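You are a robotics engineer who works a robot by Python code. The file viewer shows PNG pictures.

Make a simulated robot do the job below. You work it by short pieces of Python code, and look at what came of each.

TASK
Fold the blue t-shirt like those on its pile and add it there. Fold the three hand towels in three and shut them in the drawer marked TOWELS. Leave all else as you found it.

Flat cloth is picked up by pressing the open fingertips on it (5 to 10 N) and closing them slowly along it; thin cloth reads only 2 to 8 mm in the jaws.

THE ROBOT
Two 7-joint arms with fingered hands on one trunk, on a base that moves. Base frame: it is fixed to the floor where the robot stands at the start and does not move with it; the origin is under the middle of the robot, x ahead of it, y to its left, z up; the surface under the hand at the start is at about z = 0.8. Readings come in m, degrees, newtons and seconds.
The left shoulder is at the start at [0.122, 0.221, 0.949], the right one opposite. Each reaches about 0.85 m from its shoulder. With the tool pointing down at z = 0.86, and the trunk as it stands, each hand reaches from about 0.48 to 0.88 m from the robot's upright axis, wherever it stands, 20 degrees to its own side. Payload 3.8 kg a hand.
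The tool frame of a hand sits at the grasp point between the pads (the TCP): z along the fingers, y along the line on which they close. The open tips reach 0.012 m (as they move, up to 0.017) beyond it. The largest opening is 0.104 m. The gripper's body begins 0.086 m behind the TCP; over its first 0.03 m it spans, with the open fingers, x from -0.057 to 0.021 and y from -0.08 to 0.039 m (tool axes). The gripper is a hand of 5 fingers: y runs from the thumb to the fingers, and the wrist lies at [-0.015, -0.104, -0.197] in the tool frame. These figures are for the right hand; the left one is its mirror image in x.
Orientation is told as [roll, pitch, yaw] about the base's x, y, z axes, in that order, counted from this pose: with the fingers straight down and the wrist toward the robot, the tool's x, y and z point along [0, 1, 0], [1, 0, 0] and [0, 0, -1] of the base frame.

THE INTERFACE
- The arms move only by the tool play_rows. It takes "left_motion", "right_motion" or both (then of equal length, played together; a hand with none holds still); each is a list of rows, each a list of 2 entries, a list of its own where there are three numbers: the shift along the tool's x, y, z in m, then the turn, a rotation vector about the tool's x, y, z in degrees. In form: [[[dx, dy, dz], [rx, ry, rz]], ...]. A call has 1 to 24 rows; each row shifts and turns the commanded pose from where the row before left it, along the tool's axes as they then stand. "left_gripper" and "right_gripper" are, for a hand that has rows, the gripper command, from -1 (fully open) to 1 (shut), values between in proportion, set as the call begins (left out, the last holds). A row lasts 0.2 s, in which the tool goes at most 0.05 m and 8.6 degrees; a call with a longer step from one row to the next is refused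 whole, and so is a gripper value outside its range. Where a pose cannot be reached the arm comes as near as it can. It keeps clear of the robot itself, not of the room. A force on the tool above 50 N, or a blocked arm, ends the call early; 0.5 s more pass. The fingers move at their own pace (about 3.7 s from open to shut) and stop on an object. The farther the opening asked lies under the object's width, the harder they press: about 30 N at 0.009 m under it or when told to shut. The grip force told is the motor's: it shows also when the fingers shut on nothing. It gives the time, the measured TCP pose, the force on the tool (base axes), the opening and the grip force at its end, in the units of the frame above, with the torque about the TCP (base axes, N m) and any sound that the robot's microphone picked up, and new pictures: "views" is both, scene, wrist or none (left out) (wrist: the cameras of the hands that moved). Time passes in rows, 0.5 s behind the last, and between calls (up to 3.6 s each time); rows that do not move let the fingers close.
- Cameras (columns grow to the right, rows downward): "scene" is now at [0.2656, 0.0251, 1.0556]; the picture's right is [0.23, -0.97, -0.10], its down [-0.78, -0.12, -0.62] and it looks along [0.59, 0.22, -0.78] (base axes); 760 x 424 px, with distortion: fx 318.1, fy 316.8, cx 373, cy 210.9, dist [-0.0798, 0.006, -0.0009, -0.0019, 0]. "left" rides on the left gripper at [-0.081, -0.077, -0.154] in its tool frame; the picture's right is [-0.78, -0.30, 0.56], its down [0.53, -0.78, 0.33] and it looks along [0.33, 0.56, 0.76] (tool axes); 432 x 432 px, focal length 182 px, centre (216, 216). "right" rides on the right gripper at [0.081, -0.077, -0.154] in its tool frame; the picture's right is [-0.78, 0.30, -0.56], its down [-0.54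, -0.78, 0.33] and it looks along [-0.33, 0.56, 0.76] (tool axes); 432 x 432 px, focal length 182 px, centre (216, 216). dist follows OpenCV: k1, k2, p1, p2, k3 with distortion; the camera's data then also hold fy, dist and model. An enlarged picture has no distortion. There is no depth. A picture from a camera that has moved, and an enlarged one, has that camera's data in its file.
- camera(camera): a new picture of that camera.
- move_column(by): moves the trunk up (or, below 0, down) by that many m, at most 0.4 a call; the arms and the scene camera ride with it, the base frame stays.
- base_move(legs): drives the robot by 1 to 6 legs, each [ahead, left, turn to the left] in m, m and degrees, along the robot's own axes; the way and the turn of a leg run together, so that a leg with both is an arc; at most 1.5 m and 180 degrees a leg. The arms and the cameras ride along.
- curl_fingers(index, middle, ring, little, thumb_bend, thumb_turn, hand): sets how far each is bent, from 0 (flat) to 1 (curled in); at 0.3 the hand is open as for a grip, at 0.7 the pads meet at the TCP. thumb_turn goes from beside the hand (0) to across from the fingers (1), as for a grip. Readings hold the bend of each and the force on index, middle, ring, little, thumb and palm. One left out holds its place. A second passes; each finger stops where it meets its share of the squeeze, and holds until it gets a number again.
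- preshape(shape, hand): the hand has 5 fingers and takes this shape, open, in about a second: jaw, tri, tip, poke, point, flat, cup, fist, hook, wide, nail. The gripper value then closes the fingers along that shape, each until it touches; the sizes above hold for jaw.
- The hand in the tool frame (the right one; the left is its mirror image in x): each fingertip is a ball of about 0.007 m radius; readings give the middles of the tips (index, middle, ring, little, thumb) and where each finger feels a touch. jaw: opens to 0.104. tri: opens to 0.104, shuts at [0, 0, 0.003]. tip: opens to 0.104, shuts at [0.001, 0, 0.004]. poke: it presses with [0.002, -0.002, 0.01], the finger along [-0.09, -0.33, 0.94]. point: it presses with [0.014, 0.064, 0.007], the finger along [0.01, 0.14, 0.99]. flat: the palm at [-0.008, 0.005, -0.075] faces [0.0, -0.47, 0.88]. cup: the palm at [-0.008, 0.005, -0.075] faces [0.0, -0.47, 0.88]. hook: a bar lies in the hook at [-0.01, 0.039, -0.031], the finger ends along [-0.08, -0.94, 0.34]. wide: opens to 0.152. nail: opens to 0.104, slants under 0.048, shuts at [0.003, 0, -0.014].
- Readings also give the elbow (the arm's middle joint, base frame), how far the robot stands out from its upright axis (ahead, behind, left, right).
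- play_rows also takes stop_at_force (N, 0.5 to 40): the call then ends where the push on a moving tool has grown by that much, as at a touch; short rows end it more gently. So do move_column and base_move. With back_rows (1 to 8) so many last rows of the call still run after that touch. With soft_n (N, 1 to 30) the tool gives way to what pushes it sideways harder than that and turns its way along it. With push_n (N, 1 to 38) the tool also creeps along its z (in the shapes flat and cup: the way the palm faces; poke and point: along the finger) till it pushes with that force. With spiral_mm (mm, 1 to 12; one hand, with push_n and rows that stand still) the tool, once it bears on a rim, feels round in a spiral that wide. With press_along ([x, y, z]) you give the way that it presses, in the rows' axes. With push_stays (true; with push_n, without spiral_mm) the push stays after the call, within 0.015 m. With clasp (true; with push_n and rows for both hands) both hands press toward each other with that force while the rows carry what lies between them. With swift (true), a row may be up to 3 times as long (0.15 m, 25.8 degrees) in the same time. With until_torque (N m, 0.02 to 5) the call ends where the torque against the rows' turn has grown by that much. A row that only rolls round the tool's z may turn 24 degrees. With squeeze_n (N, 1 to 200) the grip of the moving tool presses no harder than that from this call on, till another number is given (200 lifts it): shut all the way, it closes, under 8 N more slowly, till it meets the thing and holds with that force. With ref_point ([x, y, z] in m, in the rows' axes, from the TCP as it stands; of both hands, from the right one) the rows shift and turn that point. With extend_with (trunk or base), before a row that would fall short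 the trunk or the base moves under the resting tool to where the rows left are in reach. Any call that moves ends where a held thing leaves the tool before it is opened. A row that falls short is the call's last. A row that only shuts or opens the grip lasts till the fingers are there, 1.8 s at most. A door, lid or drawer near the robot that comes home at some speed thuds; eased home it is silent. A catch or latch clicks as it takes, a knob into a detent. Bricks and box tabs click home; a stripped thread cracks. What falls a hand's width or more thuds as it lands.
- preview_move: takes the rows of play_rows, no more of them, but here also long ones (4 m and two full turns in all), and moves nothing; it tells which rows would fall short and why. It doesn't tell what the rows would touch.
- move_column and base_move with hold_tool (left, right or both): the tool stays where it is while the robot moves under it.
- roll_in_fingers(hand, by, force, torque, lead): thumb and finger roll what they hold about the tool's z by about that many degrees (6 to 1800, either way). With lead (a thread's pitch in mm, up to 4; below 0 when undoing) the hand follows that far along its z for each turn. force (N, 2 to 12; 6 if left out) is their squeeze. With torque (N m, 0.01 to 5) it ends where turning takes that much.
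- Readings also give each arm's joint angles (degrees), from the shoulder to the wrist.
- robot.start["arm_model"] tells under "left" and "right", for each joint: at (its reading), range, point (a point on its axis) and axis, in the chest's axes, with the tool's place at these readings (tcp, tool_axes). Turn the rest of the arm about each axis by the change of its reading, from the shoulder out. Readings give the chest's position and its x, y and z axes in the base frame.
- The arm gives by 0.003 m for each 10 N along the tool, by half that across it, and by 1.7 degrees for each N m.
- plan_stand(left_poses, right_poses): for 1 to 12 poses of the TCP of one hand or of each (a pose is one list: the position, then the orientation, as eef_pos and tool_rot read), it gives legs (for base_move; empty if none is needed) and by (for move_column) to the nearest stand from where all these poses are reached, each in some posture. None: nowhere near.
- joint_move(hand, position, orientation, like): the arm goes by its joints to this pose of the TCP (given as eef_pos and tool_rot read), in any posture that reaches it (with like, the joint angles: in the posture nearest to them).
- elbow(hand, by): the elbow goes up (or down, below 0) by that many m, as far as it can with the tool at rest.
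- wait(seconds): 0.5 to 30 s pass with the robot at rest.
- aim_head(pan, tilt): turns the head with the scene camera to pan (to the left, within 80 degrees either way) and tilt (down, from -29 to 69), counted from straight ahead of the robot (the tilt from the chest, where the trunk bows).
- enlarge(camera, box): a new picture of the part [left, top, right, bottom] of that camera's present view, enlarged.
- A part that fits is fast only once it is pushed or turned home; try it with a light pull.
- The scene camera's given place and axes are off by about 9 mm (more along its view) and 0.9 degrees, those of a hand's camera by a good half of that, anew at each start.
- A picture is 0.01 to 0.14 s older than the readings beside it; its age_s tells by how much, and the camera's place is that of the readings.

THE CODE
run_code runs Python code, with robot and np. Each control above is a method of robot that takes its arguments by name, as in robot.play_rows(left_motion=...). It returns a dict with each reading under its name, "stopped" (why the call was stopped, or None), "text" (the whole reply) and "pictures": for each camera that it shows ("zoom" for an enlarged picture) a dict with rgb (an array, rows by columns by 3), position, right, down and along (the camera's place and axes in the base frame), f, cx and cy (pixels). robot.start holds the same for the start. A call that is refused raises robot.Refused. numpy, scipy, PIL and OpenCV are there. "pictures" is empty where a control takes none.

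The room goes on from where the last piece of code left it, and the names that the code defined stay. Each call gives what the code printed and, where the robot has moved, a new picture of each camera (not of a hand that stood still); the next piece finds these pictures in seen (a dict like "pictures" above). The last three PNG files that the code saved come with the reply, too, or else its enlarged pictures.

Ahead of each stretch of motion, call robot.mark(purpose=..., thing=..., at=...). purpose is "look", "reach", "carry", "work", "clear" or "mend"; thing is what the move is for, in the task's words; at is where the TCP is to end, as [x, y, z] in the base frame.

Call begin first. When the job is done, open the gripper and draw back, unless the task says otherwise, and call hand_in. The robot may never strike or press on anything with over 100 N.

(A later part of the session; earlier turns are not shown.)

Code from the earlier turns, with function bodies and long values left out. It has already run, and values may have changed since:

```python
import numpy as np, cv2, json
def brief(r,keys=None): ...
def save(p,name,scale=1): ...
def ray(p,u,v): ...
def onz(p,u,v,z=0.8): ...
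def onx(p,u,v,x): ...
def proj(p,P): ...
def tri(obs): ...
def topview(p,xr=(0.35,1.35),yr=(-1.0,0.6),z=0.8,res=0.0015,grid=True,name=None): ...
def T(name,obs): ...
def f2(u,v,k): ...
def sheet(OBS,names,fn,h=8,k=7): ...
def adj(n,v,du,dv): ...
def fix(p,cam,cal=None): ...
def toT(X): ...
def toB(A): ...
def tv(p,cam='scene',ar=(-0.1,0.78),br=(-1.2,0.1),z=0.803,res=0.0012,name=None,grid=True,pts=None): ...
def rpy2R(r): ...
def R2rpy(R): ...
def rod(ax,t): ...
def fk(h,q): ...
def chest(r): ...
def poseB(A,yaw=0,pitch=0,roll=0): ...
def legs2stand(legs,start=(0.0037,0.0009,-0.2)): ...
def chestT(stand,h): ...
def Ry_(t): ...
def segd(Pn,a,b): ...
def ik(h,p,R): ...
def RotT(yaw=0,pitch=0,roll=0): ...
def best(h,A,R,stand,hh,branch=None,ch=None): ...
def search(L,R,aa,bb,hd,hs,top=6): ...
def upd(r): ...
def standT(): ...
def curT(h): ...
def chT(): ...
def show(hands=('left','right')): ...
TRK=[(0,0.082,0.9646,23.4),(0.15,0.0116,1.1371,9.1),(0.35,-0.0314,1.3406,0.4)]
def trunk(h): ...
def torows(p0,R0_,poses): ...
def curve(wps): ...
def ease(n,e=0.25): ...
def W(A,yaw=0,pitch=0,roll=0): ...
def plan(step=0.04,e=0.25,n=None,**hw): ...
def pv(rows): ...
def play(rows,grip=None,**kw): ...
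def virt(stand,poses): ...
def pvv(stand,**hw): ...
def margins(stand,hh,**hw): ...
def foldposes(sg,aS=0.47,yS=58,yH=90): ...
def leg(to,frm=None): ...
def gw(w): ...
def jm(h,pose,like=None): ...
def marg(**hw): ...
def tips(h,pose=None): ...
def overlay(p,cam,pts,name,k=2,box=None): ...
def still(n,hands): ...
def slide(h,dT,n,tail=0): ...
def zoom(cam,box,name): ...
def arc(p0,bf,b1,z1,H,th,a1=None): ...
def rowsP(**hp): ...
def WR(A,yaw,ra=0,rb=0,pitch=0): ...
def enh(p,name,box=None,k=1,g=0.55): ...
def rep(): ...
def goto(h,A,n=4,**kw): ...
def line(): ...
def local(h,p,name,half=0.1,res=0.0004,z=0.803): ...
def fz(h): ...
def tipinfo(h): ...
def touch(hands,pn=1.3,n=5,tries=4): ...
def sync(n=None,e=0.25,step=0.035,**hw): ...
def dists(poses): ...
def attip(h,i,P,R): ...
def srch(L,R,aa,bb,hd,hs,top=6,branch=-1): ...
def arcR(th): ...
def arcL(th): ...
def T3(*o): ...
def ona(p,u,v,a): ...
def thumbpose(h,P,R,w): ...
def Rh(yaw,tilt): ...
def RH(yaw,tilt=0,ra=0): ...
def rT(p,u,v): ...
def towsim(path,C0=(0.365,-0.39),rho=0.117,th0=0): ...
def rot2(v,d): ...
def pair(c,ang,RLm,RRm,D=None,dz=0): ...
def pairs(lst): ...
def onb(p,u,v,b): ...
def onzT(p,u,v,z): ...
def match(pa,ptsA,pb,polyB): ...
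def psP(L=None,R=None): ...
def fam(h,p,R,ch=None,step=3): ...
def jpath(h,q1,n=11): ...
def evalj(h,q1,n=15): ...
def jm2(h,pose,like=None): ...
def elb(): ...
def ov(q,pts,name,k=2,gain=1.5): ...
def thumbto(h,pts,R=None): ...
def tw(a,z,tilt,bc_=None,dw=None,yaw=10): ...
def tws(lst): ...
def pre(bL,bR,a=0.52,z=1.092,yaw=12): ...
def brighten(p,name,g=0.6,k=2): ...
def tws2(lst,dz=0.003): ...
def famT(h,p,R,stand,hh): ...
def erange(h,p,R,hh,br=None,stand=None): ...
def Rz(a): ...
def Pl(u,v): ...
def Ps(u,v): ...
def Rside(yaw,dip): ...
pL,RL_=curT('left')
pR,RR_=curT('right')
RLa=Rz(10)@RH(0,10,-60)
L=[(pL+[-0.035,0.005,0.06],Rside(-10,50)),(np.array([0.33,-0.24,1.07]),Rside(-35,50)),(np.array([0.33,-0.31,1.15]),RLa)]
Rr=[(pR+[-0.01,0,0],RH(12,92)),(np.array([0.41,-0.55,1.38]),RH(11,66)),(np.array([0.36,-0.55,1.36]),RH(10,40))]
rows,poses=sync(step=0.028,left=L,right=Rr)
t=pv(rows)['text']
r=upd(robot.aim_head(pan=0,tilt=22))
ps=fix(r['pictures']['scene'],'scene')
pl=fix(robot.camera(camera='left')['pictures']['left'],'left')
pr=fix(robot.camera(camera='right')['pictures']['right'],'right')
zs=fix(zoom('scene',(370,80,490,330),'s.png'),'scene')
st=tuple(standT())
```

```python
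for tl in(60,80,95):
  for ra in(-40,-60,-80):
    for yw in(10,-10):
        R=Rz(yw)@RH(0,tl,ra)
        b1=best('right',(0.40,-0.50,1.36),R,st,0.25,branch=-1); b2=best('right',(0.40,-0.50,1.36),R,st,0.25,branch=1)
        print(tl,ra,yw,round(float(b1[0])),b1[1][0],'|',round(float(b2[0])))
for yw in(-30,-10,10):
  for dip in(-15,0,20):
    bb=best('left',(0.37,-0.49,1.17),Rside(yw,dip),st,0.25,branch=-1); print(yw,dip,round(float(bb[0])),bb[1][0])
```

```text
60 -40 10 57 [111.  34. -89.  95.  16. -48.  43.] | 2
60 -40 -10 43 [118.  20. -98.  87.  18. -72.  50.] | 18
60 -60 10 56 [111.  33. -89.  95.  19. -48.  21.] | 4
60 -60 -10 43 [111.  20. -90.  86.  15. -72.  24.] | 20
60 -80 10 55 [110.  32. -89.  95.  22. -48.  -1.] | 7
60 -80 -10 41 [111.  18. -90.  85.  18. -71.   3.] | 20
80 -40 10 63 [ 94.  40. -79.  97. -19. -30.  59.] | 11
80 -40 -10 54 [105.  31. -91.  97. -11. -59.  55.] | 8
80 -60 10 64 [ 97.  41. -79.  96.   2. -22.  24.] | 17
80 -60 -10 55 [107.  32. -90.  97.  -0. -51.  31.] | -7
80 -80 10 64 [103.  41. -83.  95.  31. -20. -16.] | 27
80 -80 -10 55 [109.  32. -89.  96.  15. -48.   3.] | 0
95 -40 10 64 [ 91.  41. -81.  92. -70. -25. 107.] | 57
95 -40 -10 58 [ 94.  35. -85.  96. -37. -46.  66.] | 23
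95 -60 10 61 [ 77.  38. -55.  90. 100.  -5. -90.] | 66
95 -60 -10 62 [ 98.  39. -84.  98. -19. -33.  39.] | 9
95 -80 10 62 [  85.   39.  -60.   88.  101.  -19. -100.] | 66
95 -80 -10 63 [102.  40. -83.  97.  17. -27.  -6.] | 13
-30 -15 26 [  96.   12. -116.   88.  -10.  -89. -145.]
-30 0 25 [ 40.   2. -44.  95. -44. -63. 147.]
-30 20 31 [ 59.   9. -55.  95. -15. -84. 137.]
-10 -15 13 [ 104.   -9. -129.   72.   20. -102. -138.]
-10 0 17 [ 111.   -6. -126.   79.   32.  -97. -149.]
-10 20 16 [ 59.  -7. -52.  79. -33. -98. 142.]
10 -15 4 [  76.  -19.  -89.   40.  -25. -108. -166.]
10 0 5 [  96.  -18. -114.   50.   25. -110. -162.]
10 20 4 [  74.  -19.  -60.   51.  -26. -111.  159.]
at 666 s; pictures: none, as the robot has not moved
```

```python
Rr=[(np.array([0.40,-0.48,1.36]),Rz(-8)@RH(0,72,-70))]
print(erange('right',*Rr[0],0.25,-1))
rows,poses=sync(step=0.03,right=Rr); print(len(rows['right']))
t=pv(rows)['text']; print(t[:100])
if t.startswith('every row'):
    robot.mark(purpose='mend',thing='yellow hand towel',at=list(toB(Rr[-1][0])))
    r=play(rows); show()
```

```text
(0.473, 'low', [-0.0, -0.58, 1.1], 'fwd', [0.05, -0.75, 1.2], 'best m', 48)
11
every row is in reach
right fingertips at the last pose, as now bent (base frame): [[0.876, -0.196, 
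stopped: None | t 670.4 | stand [-0.262 -0.463  0.3  ] trunk [-0.312, 0.145]
left: p [ 0.3291 -0.3095  1.1499] rpy [-60.5  -5.1  18.8] F [ 3.9 -1.3 -0.9] w 0.0817 grip 0.0 ff [0.0, 0.0, 0.1, 0.1, 0.0, 0.1] elbow [-0.09 -0.06  1.06] q [34, 41, -15, 110, 54, -53, 68]
right: p [ 0.4003 -0.4803  1.3597] rpy [-83.8 -19.   63.1] F [-0.6 -0.1 -0.8] w 0.0 grip 17.9 ff [0.0, 0.1, 0.0, 0.0, 0.1, 0.0] elbow [ 0.05 -0.75  1.2 ] q [82, 17, -56, 93, 0, -61, -13]
at 671 s; pictures: scene, right
```

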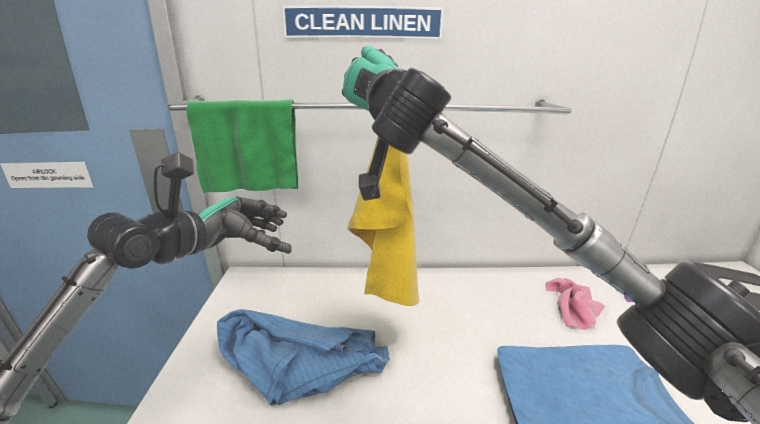

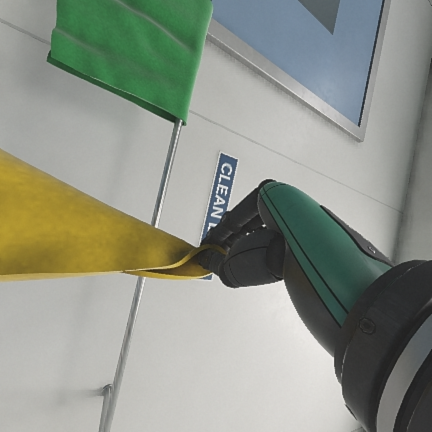

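```python
zs=fix(zoom('scene',(310,130,460,320),'s.png'),'scene'); brighten(zs,'s.png',0.85,2)
zl=fix(zoom('left',(220,110,432,370),'l.png'),'left'); brighten(zl,'l.png',0.7,2.5)
zr=fix(zoom('right',(0,120,230,340),'r.png'),'right'); brighten(zr,'r.png',0.7,2)
```

```text
at 677 s; pictures: s.png, l.png, r.png
```

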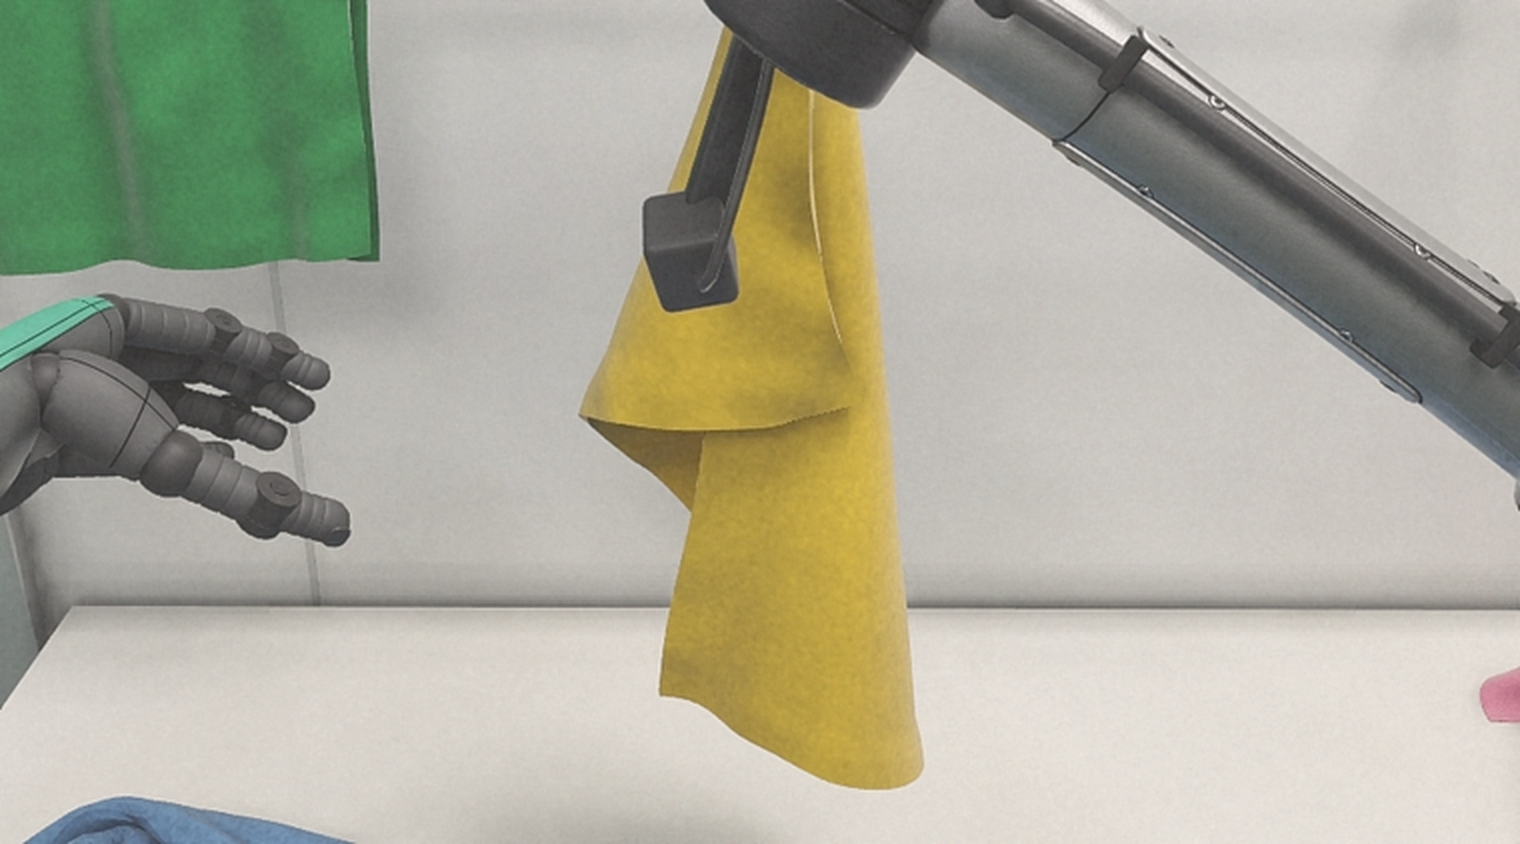

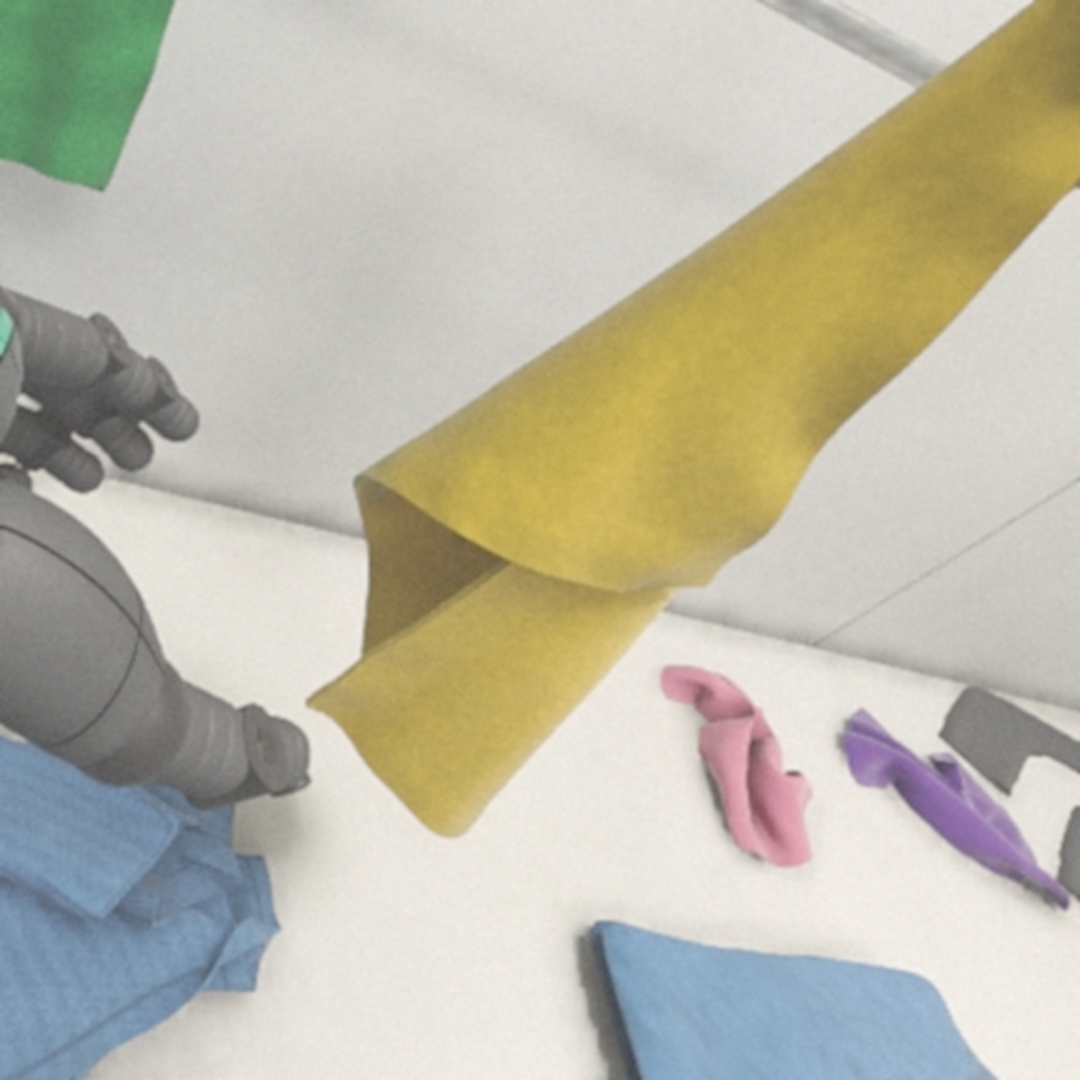

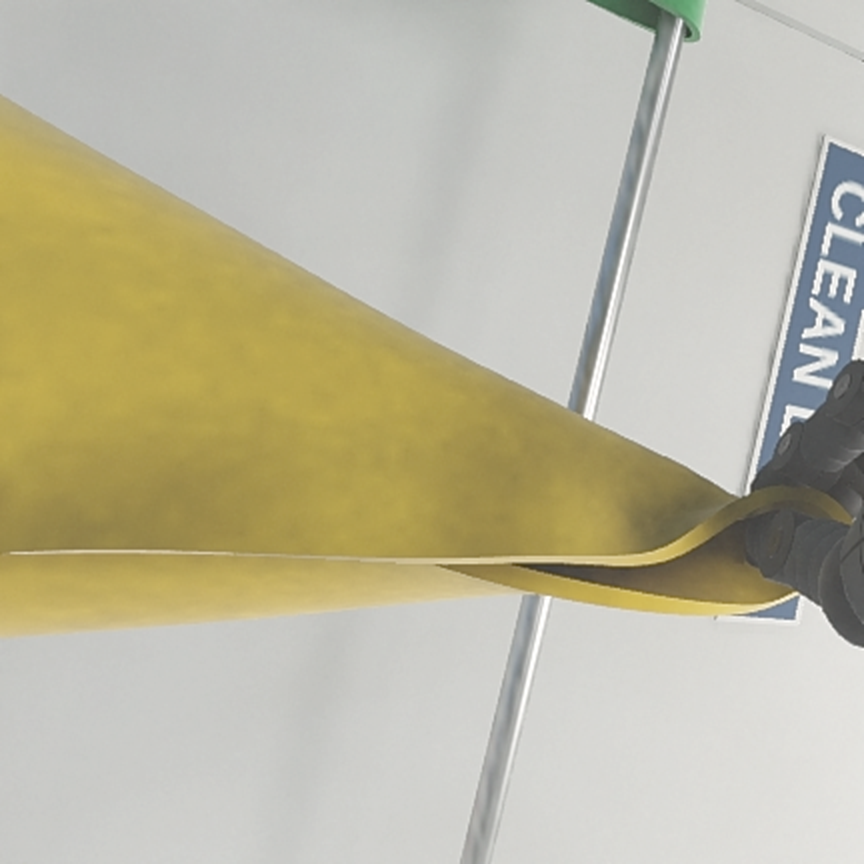

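```python
Rr=[(np.array([0.42,-0.52,1.36]),Rz(0)@RH(0,95,-20)),(np.array([0.42,-0.55,1.36]),Rz(0)@RH(0,108,30))]
for p,R in Rr: print(erange('right',p,R,0.25,-1),erange('right',p,R,0.25,1))
rows,poses=sync(step=0.04,right=Rr); print(len(rows['right']))
t=pv(rows)['text']; print(t[:100])
if t.startswith('every row'):
    robot.mark(purpose='mend',thing='yellow hand towel',at=list(toB(Rr[-1][0])))
    r=play(rows); show()
```

```text
(0.483, 'low', [-0.02, -0.63, 1.05], 'fwd', [0.02, -0.82, 1.22], 'best m', 55) (0.483, 'low', [-0.02, -0.63, 1.05], 'fwd', [0.02, -0.82, 1.22], 'best m', 48)
(0.542, 'low', [-0.01, -0.59, 1.08], 'fwd', [0.05, -0.73, 1.25], 'best m', 35) (0.542, 'low', [-0.01, -0.59, 1.08], 'fwd', [0.05, -0.73, 1.25], 'best m', 35)
16
every row is in reach
right fingertips at the last pose, as now bent (base frame): [[0.906, -0.263, 
stopped: None | t 681.2 | stand [-0.262 -0.463  0.3  ] trunk [-0.312, 0.145]
left: p [ 0.3292 -0.3095  1.1501] rpy [-60.6  -5.1  18.8] F [ 3.7 -1.4 -1.1] w 0.0817 grip 0.0 ff [0.0, 0.1, 0.0, 0.0, 0.0, 0.0] elbow [-0.09 -0.06  1.06] q [34, 41, -15, 110, 54, -53, 68]
right: p [ 0.4194 -0.5492  1.3605] rpy [ 117.7  -55.6 -122.8] F [-1.  -0.8 -1.4] w 0.0 grip 18.4 ff [0.0, 0.0, 0.0, 0.0, 0.0, 0.1] elbow [ 0.04 -0.72  1.15] q [74, 12, -65, 72, -69, -80, 127]
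at 681 s; pictures: scene, right
```

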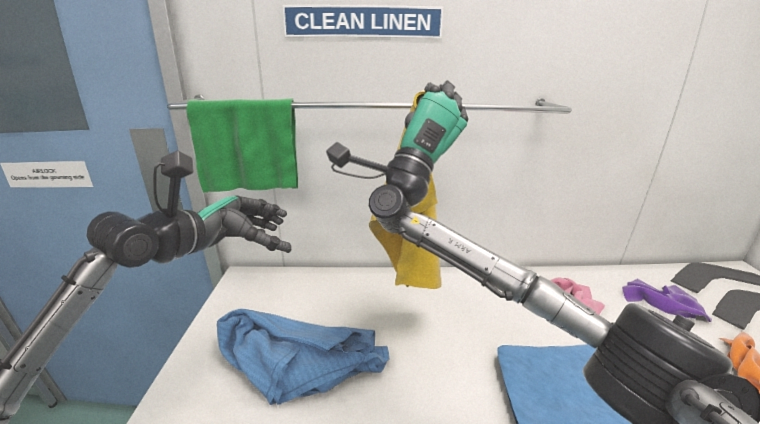

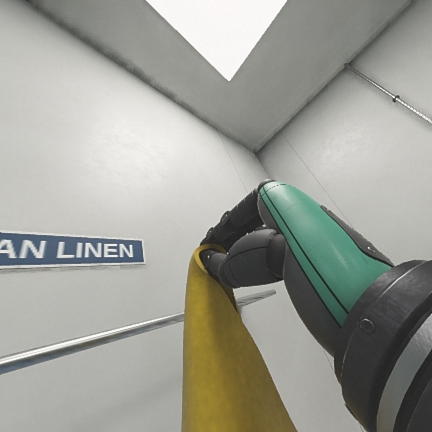

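```python
zs=fix(zoom('scene',(330,80,520,330),'s.png'),'scene'); brighten(zs,'s.png',0.85,2)
zl=fix(zoom('left',(220,110,432,370),'l.png'),'left'); brighten(zl,'l.png',0.7,2.5)
zr=fix(zoom('right',(0,200,260,432),'r.png'),'right'); brighten(zr,'r.png',0.7,2)
```

```text
at 686 s; pictures: s.png, l.png, r.png
```

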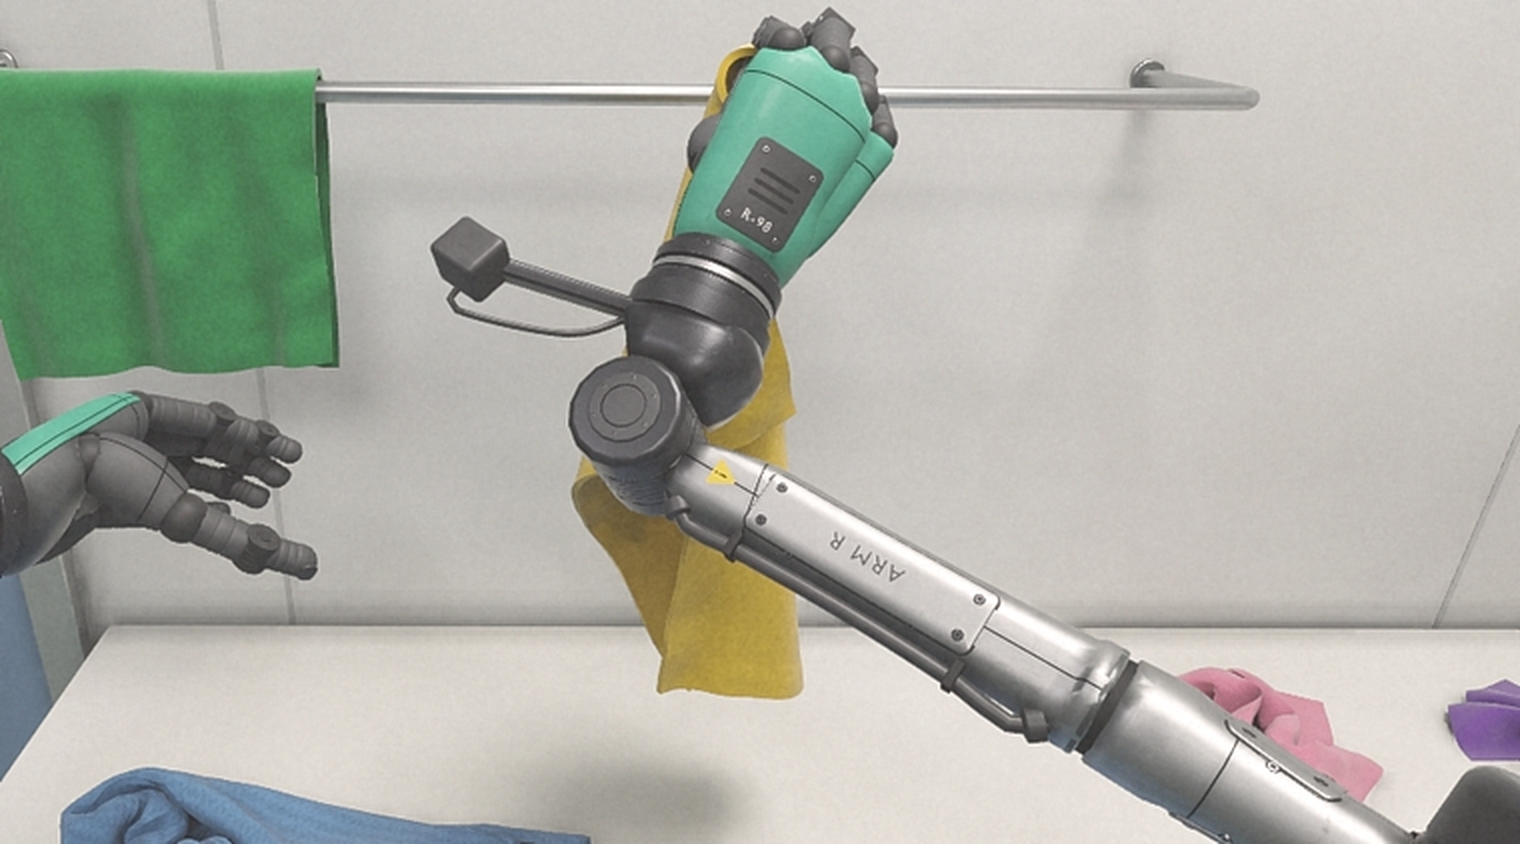

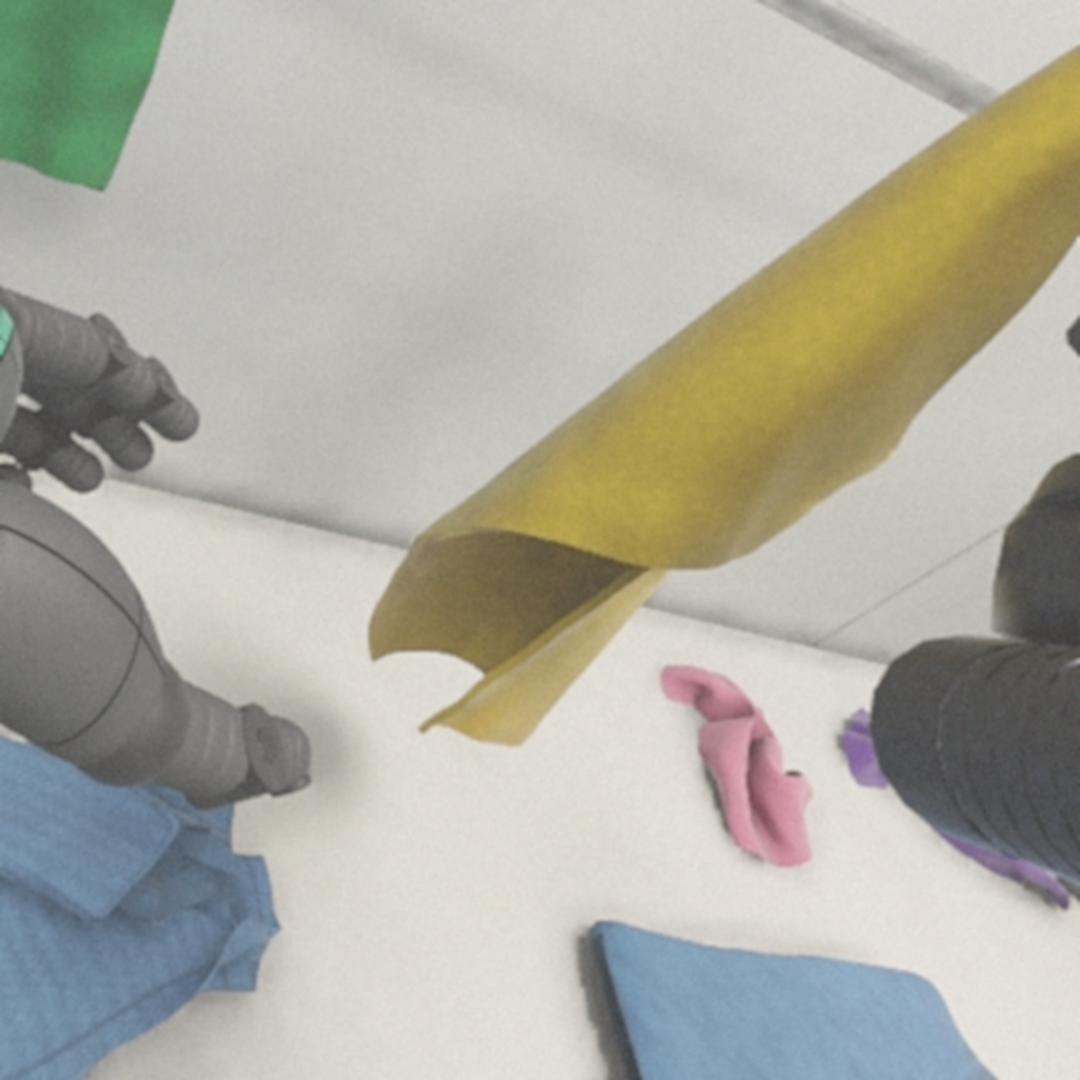

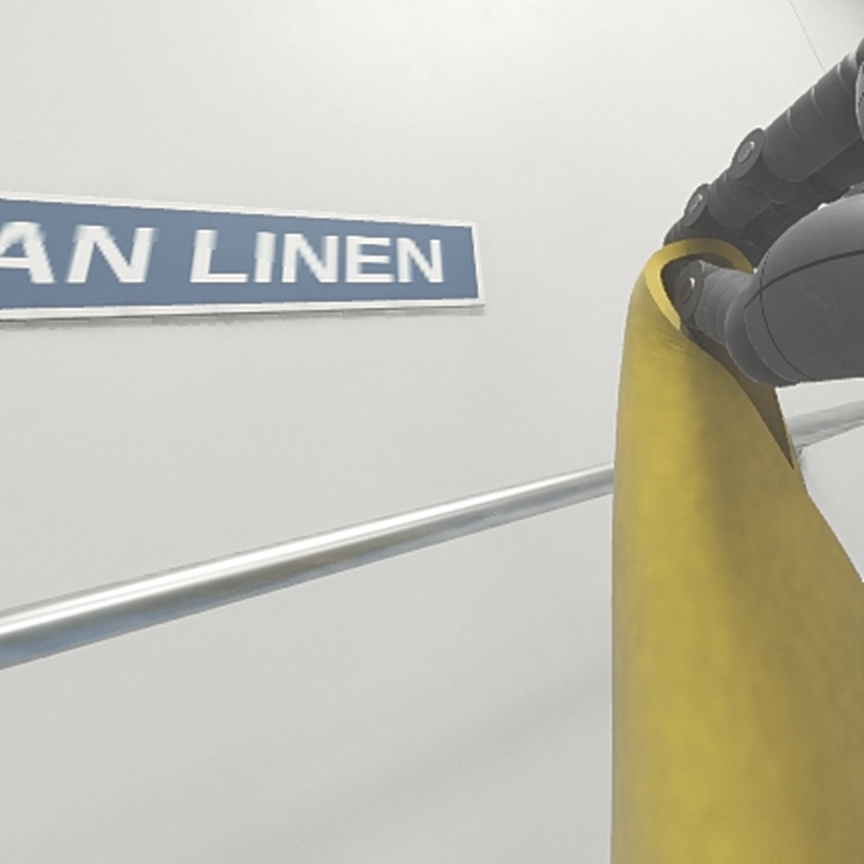

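```python
print(TRK, trunk(0.39))
for hh,z in((0.25,1.27),(0.38,1.27)):
  for yw in(-80,-100,-120,-140):
    out=[]
    for tl in(-25,-10,5,20):
      for a_ in(0.15,0.22,0.3):
        for b_ in(-0.45,-0.55,-0.65):
          bb=best('right',(a_,b_,z),RH(yw,tl),st,hh,branch=-1)
          out.append((round(float(bb[0])),tl,a_,b_,None if bb[1] is None else bb[1][0].astype(int).tolist()))
    out.sort(key=lambda o:-o[0]); print(hh,yw,out[:3])
```

```text
[(0, 0.082, 0.9646, 23.4), (0.15, 0.0116, 1.1371, 9.1), (0.35, -0.0314, 1.3406, 0.4)] (array([-0.033 ,  0.    ,  1.3777]), np.float64(0.08171428571428763))
0.25 -80 [(18, -25, 0.15, -0.45, [150, 9, -120, 81, 139, -97, 135]), (17, -25, 0.22, -0.55, [146, 17, -127, 75, 131, -98, 121]), (16, -25, 0.15, -0.55, [152, 26, -121, 93, 131, -99, 131])]
0.25 -100 [(17, -25, 0.15, -0.45, [152, 6, -123, 79, 145, -98, 153]), (15, -25, 0.15, -0.55, [154, 24, -124, 91, 137, -100, 150]), (15, -25, 0.22, -0.55, [148, 15, -130, 73, 137, -100, 139])]
0.25 -120 [(14, -25, 0.22, -0.55, [148, 12, -133, 71, 143, -101, 157]), (12, -25, 0.22, -0.65, [150, 26, -134, 78, 134, -103, 152]), (11, -25, 0.15, -0.65, [159, 36, -132, 96, 135, -103, 161])]
0.25 -140 [(10, -25, 0.15, -0.45, [143, 8, -114, 76, 145, -104, -162]), (8, -25, 0.15, -0.55, [143, 26, -113, 88, 137, -107, -164]), (5, -25, 0.3, -0.65, [136, 11, -138, 45, 139, -110, 158])]
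0.38 -80 [(27, -25, 0.15, -0.45, [133, 13, -118, 92, 125, -85, 145]), (26, -25, 0.15, -0.55, [135, 30, -121, 104, 118, -87, 140]), (26, -25, 0.22, -0.45, [127, 6, -121, 74, 124, -88, 134])]
0.38 -100 [(23, -25, 0.22, -0.55, [130, 21, -124, 84, 123, -90, 149]), (21, -25, 0.15, -0.65, [137, 45, -125, 108, 114, -93, 151]), (21, -25, 0.22, -0.65, [131, 36, -126, 90, 115, -92, 142])]
0.38 -120 [(19, -25, 0.3, -0.65, [121, 22, -126, 62, 120, -96, 149]), (18, -25, 0.3, -0.55, [120, 8, -128, 53, 128, -96, 154]), (13, -25, 0.22, -0.65, [136, 31, -134, 89, 125, -90, 159])]
0.38 -140 [(19, -25, 0.15, -0.45, [120, 14, -105, 87, 125, -96, -152]), (15, -25, 0.15, -0.55, [119, 32, -103, 99, 119, -100, -156]), (10, -25, 0.22, -0.45, [111, 8, -100, 67, 116, -104, -162])]
at 686 s; pictures: none, as the robot has not moved
```

```python
Rr=[(np.array([0.37,-0.56,1.33]),RH(0,55,8)),(np.array([0.30,-0.57,1.29]),RH(-35,8)),(np.array([0.25,-0.57,1.27]),RH(-75,-18)),(np.array([0.23,-0.57,1.265]),RH(-110,-26))]
for p,R in Rr: print(erange('right',p,R,0.25,-1),best('right',p,R,st,0.25,branch=-1)[1])
rows,poses=sync(step=0.04,right=Rr); print(len(rows['right']))
t=pv(rows)['text']; print(t[:900])
```

```text
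(0.417, 'low', [-0.01, -0.62, 1.07], 'fwd', [0.02, -0.78, 1.13], 'best m', 37) (array([115.,  43., -97., 107.,  18., -64.,  95.]), array([-0.0199, -0.8601,  1.3255]))
(0.513, 'low', [0.02, -0.77, 1.35], 'fwd', [0.02, -0.77, 1.35], 'best m', 27) (array([ 143.,   18., -120.,   80.,   92.,  -87.,   87.]), array([-0.041 , -0.7464,  1.4483]))
(0.547, 'low', [-0.01, -0.75, 1.41], 'fwd', [-0.01, -0.75, 1.41], 'best m', 16) (array([ 145.,   13., -130.,   68.,  127.,  -99.,  111.]), array([-0.0429, -0.7244,  1.4555]))
(0.535, 'low', [-0.02, -0.77, 1.41], 'fwd', [-0.02, -0.77, 1.41], 'best m', 15) (array([ 147.,   16., -132.,   73.,  138., -100.,  146.]), array([-0.0538, -0.7413,  1.4612]))
29
every row is in reach
right fingertips at the last pose, as now bent (base frame): [[0.724, -0.322, 1.258], [0.709, -0.318, 1.26], [0.693, -0.315, 1.264], [0.676, -0.319, 1.276], [0.722, -0.311, 1.266]]
at 686 s; pictures: scene
```

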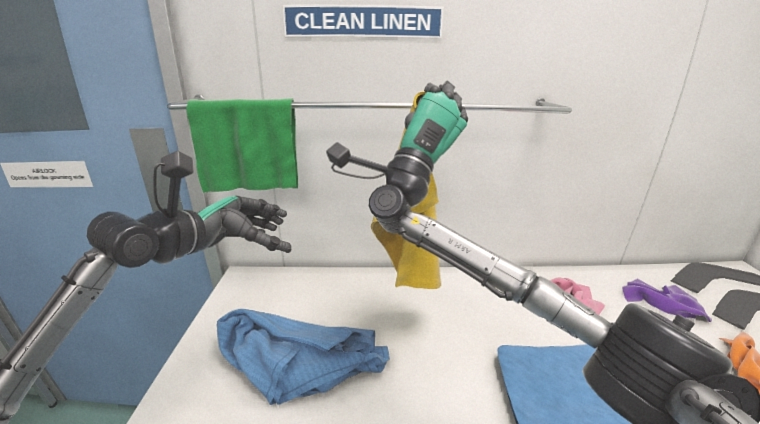

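```python
robot.mark(purpose='mend',thing='yellow hand towel',at=list(toB(Rr[-1][0])))
r=play(rows); show()
r=upd(robot.aim_head(pan=-8,tilt=30))
```

```text
stopped: None | t 692.6 | stand [-0.262 -0.463  0.3  ] trunk [-0.312, 0.145]
left: p [ 0.3287 -0.3095  1.1501] rpy [-60.6  -5.1  18.8] F [ 3.7 -1.6 -0.9] w 0.0817 grip 0.1 ff [0.1, 0.0, 0.0, 0.0, 0.0, 0.0] elbow [-0.09 -0.06  1.06] q [34, 41, -15, 110, 54, -53, 68]
right: p [ 0.2297 -0.5703  1.2645] rpy [   0.2   26.  -110. ] F [-0.7 -0.5 -0.7] w 0.0 grip 18.2 ff [0.0, 0.1, 0.0, 0.1, 0.0, 0.0] elbow [-0.03 -0.77  1.43] q [139, 22, -116, 74, 126, -106, 154]
at 694 s; pictures: scene, right
```

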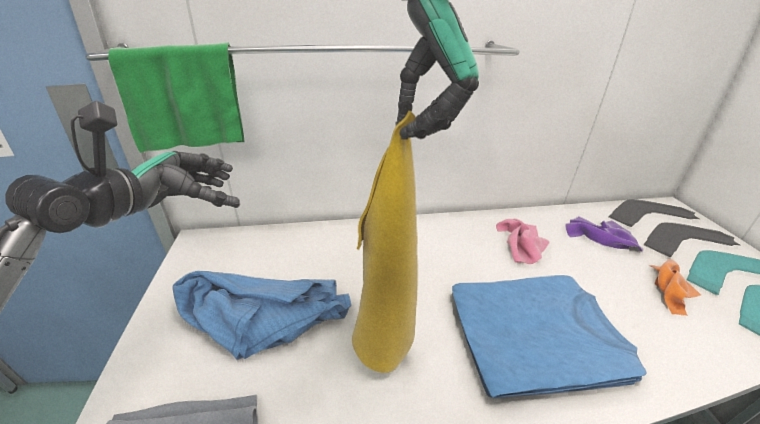

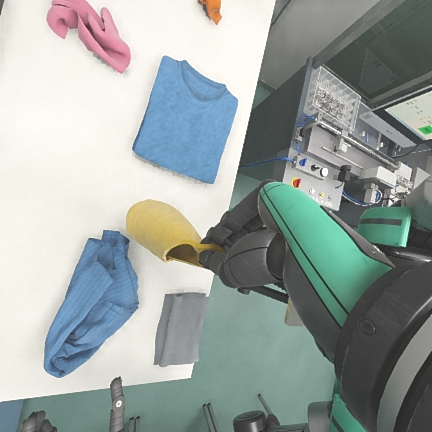

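```python
zs=fix(zoom('scene',(310,80,500,370),'s.png'),'scene'); brighten(zs,'s.png',0.85,2)
pl=fix(robot.camera(camera='left')['pictures']['left'],'left'); brighten(pl,'l.png',0.7,2.5)
pr=fix(robot.camera(camera='right')['pictures']['right'],'right'); brighten(pr,'r.png',0.7,2)
```

```text
at 694 s; pictures: s.png, l.png, r.png
```

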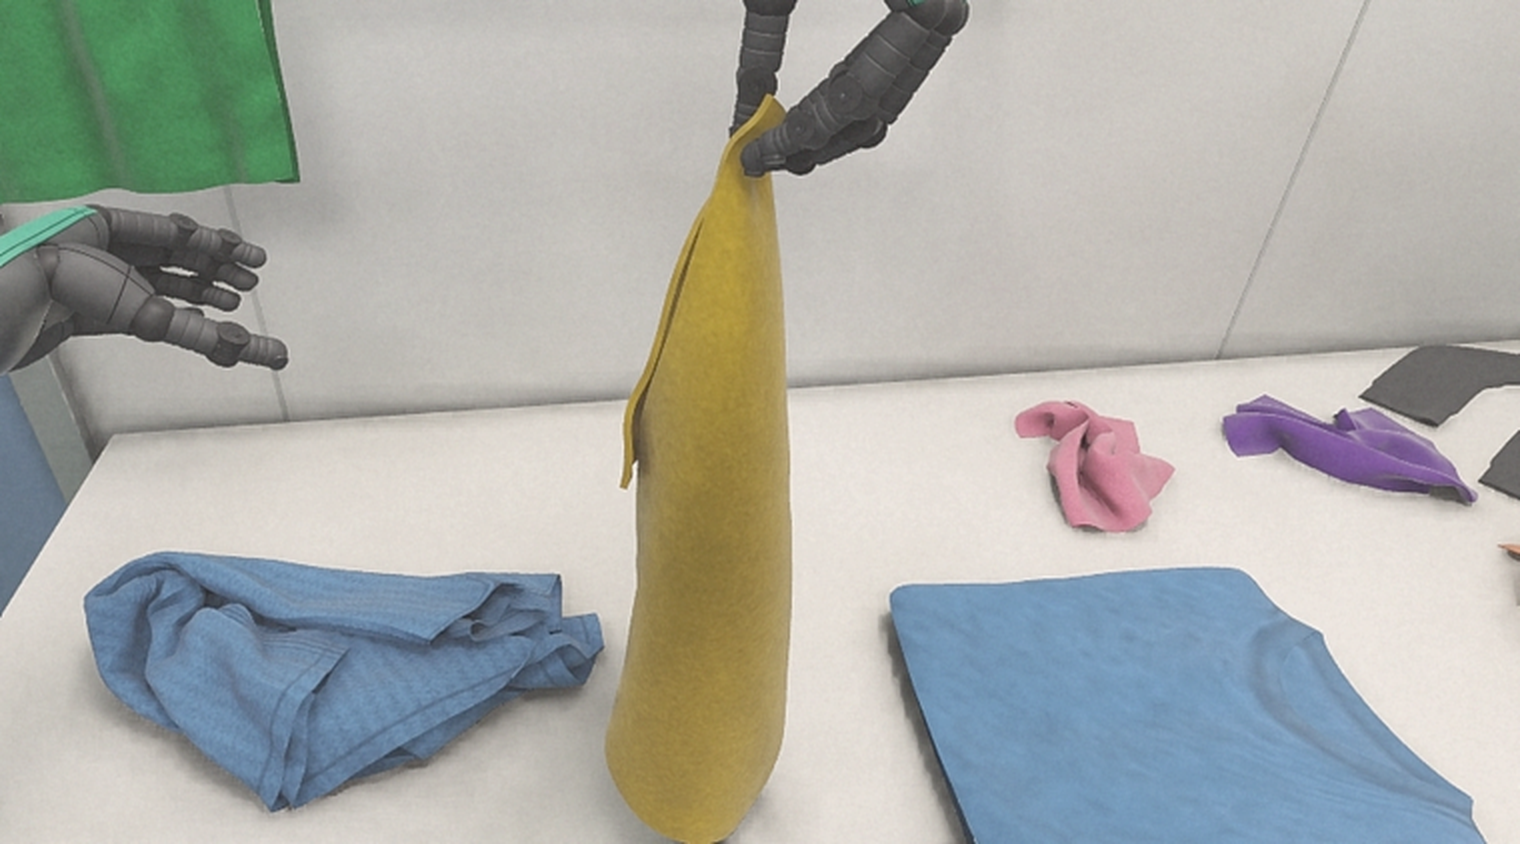

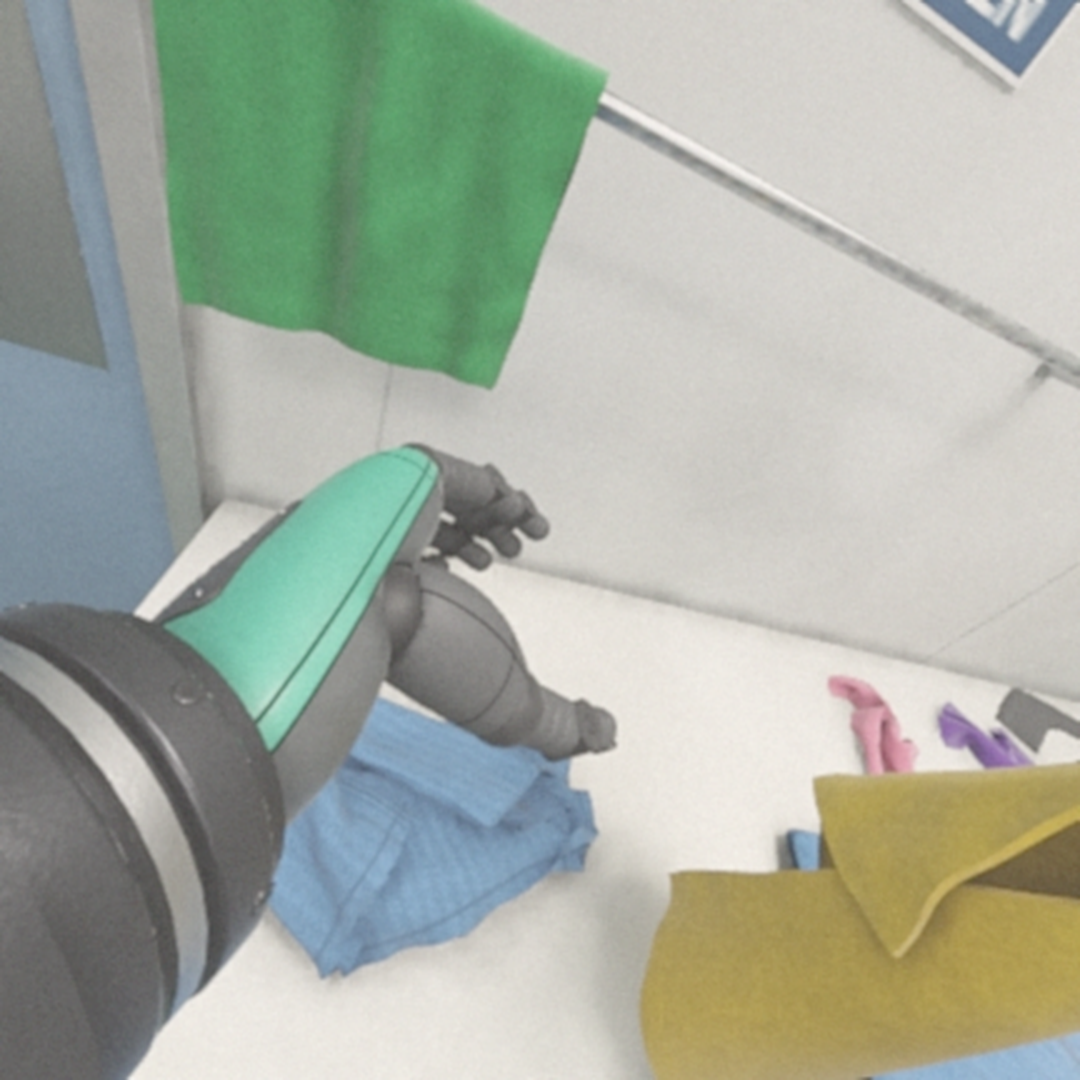

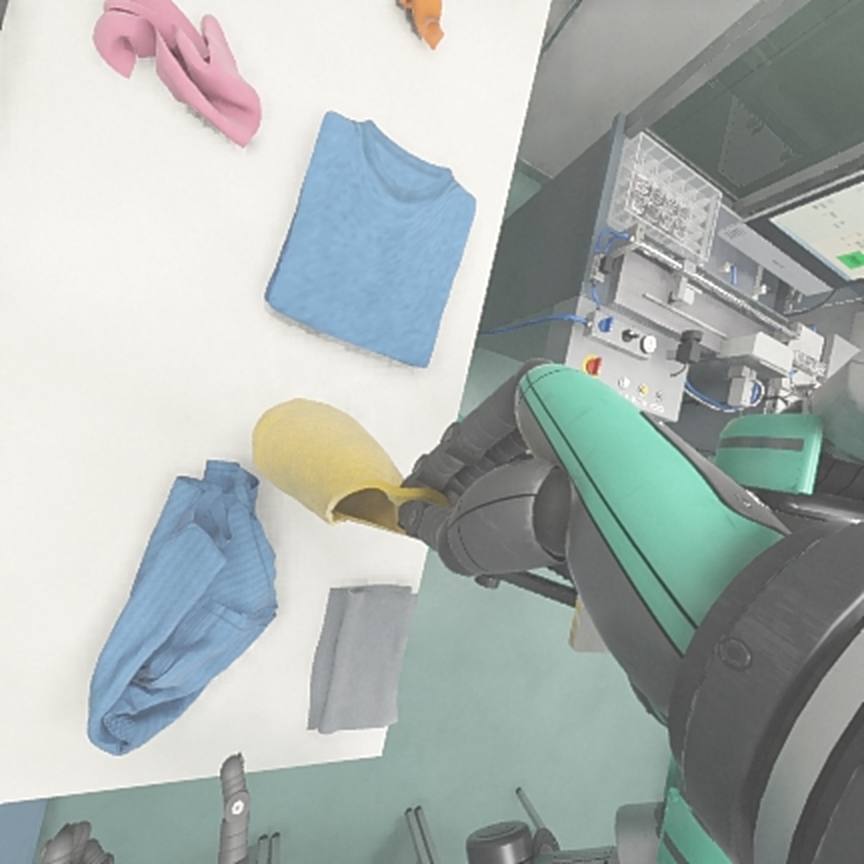

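```python
zl=fix(zoom('left',(305,280,432,410),'l.png'),'left'); brighten(zl,'l.png',0.7,2.5)
zr=fix(zoom('right',(115,185,235,305),'r.png'),'right'); brighten(zr,'r.png',0.7,2)
zs2=fix(zoom('scene',(335,100,435,270),'s.png'),'scene'); brighten(zs2,'s.png',0.8,2)
print('corner',T3((zs,625/2,487/2),(pl,897/2.5,955/2.5)))
E=np.array([(625,487),(627,450),(628,420),(640,385),(660,330),(680,270),(700,220),(722,180)])/2
match(pl,np.array([(897,955),(920,920),(945,885),(990,860),(1040,833),(1078,815)])/2.5,zs,E)
```

```text
corner (array([ 0.2286, -0.5075,  1.0783]), [0.0001, 0.0001])
[358.8 382. ] [312. 244.] (array([ 0.2286, -0.5075,  1.0783]), [0.0001, 0.0001])
[368. 368.] [314. 224.] (array([ 0.2386, -0.5097,  1.0962]), [0.0, 0.0])
[378. 354.] [316. 206.] (array([ 0.2484, -0.513 ,  1.1137]), [0.0, 0.0])
[396. 344.] [322. 187.] (array([ 0.2537, -0.5206,  1.1337]), [0.0, 0.0])
[416.  333.2] [329. 167.] (array([ 0.259 , -0.5286,  1.1541]), [0.0002, 0.0002])
[431.2 326. ] [334. 154.] (array([ 0.2619, -0.5336,  1.1684]), [0.0003, 0.0003])
at 694 s; pictures: l.png, r.png, s.png
```

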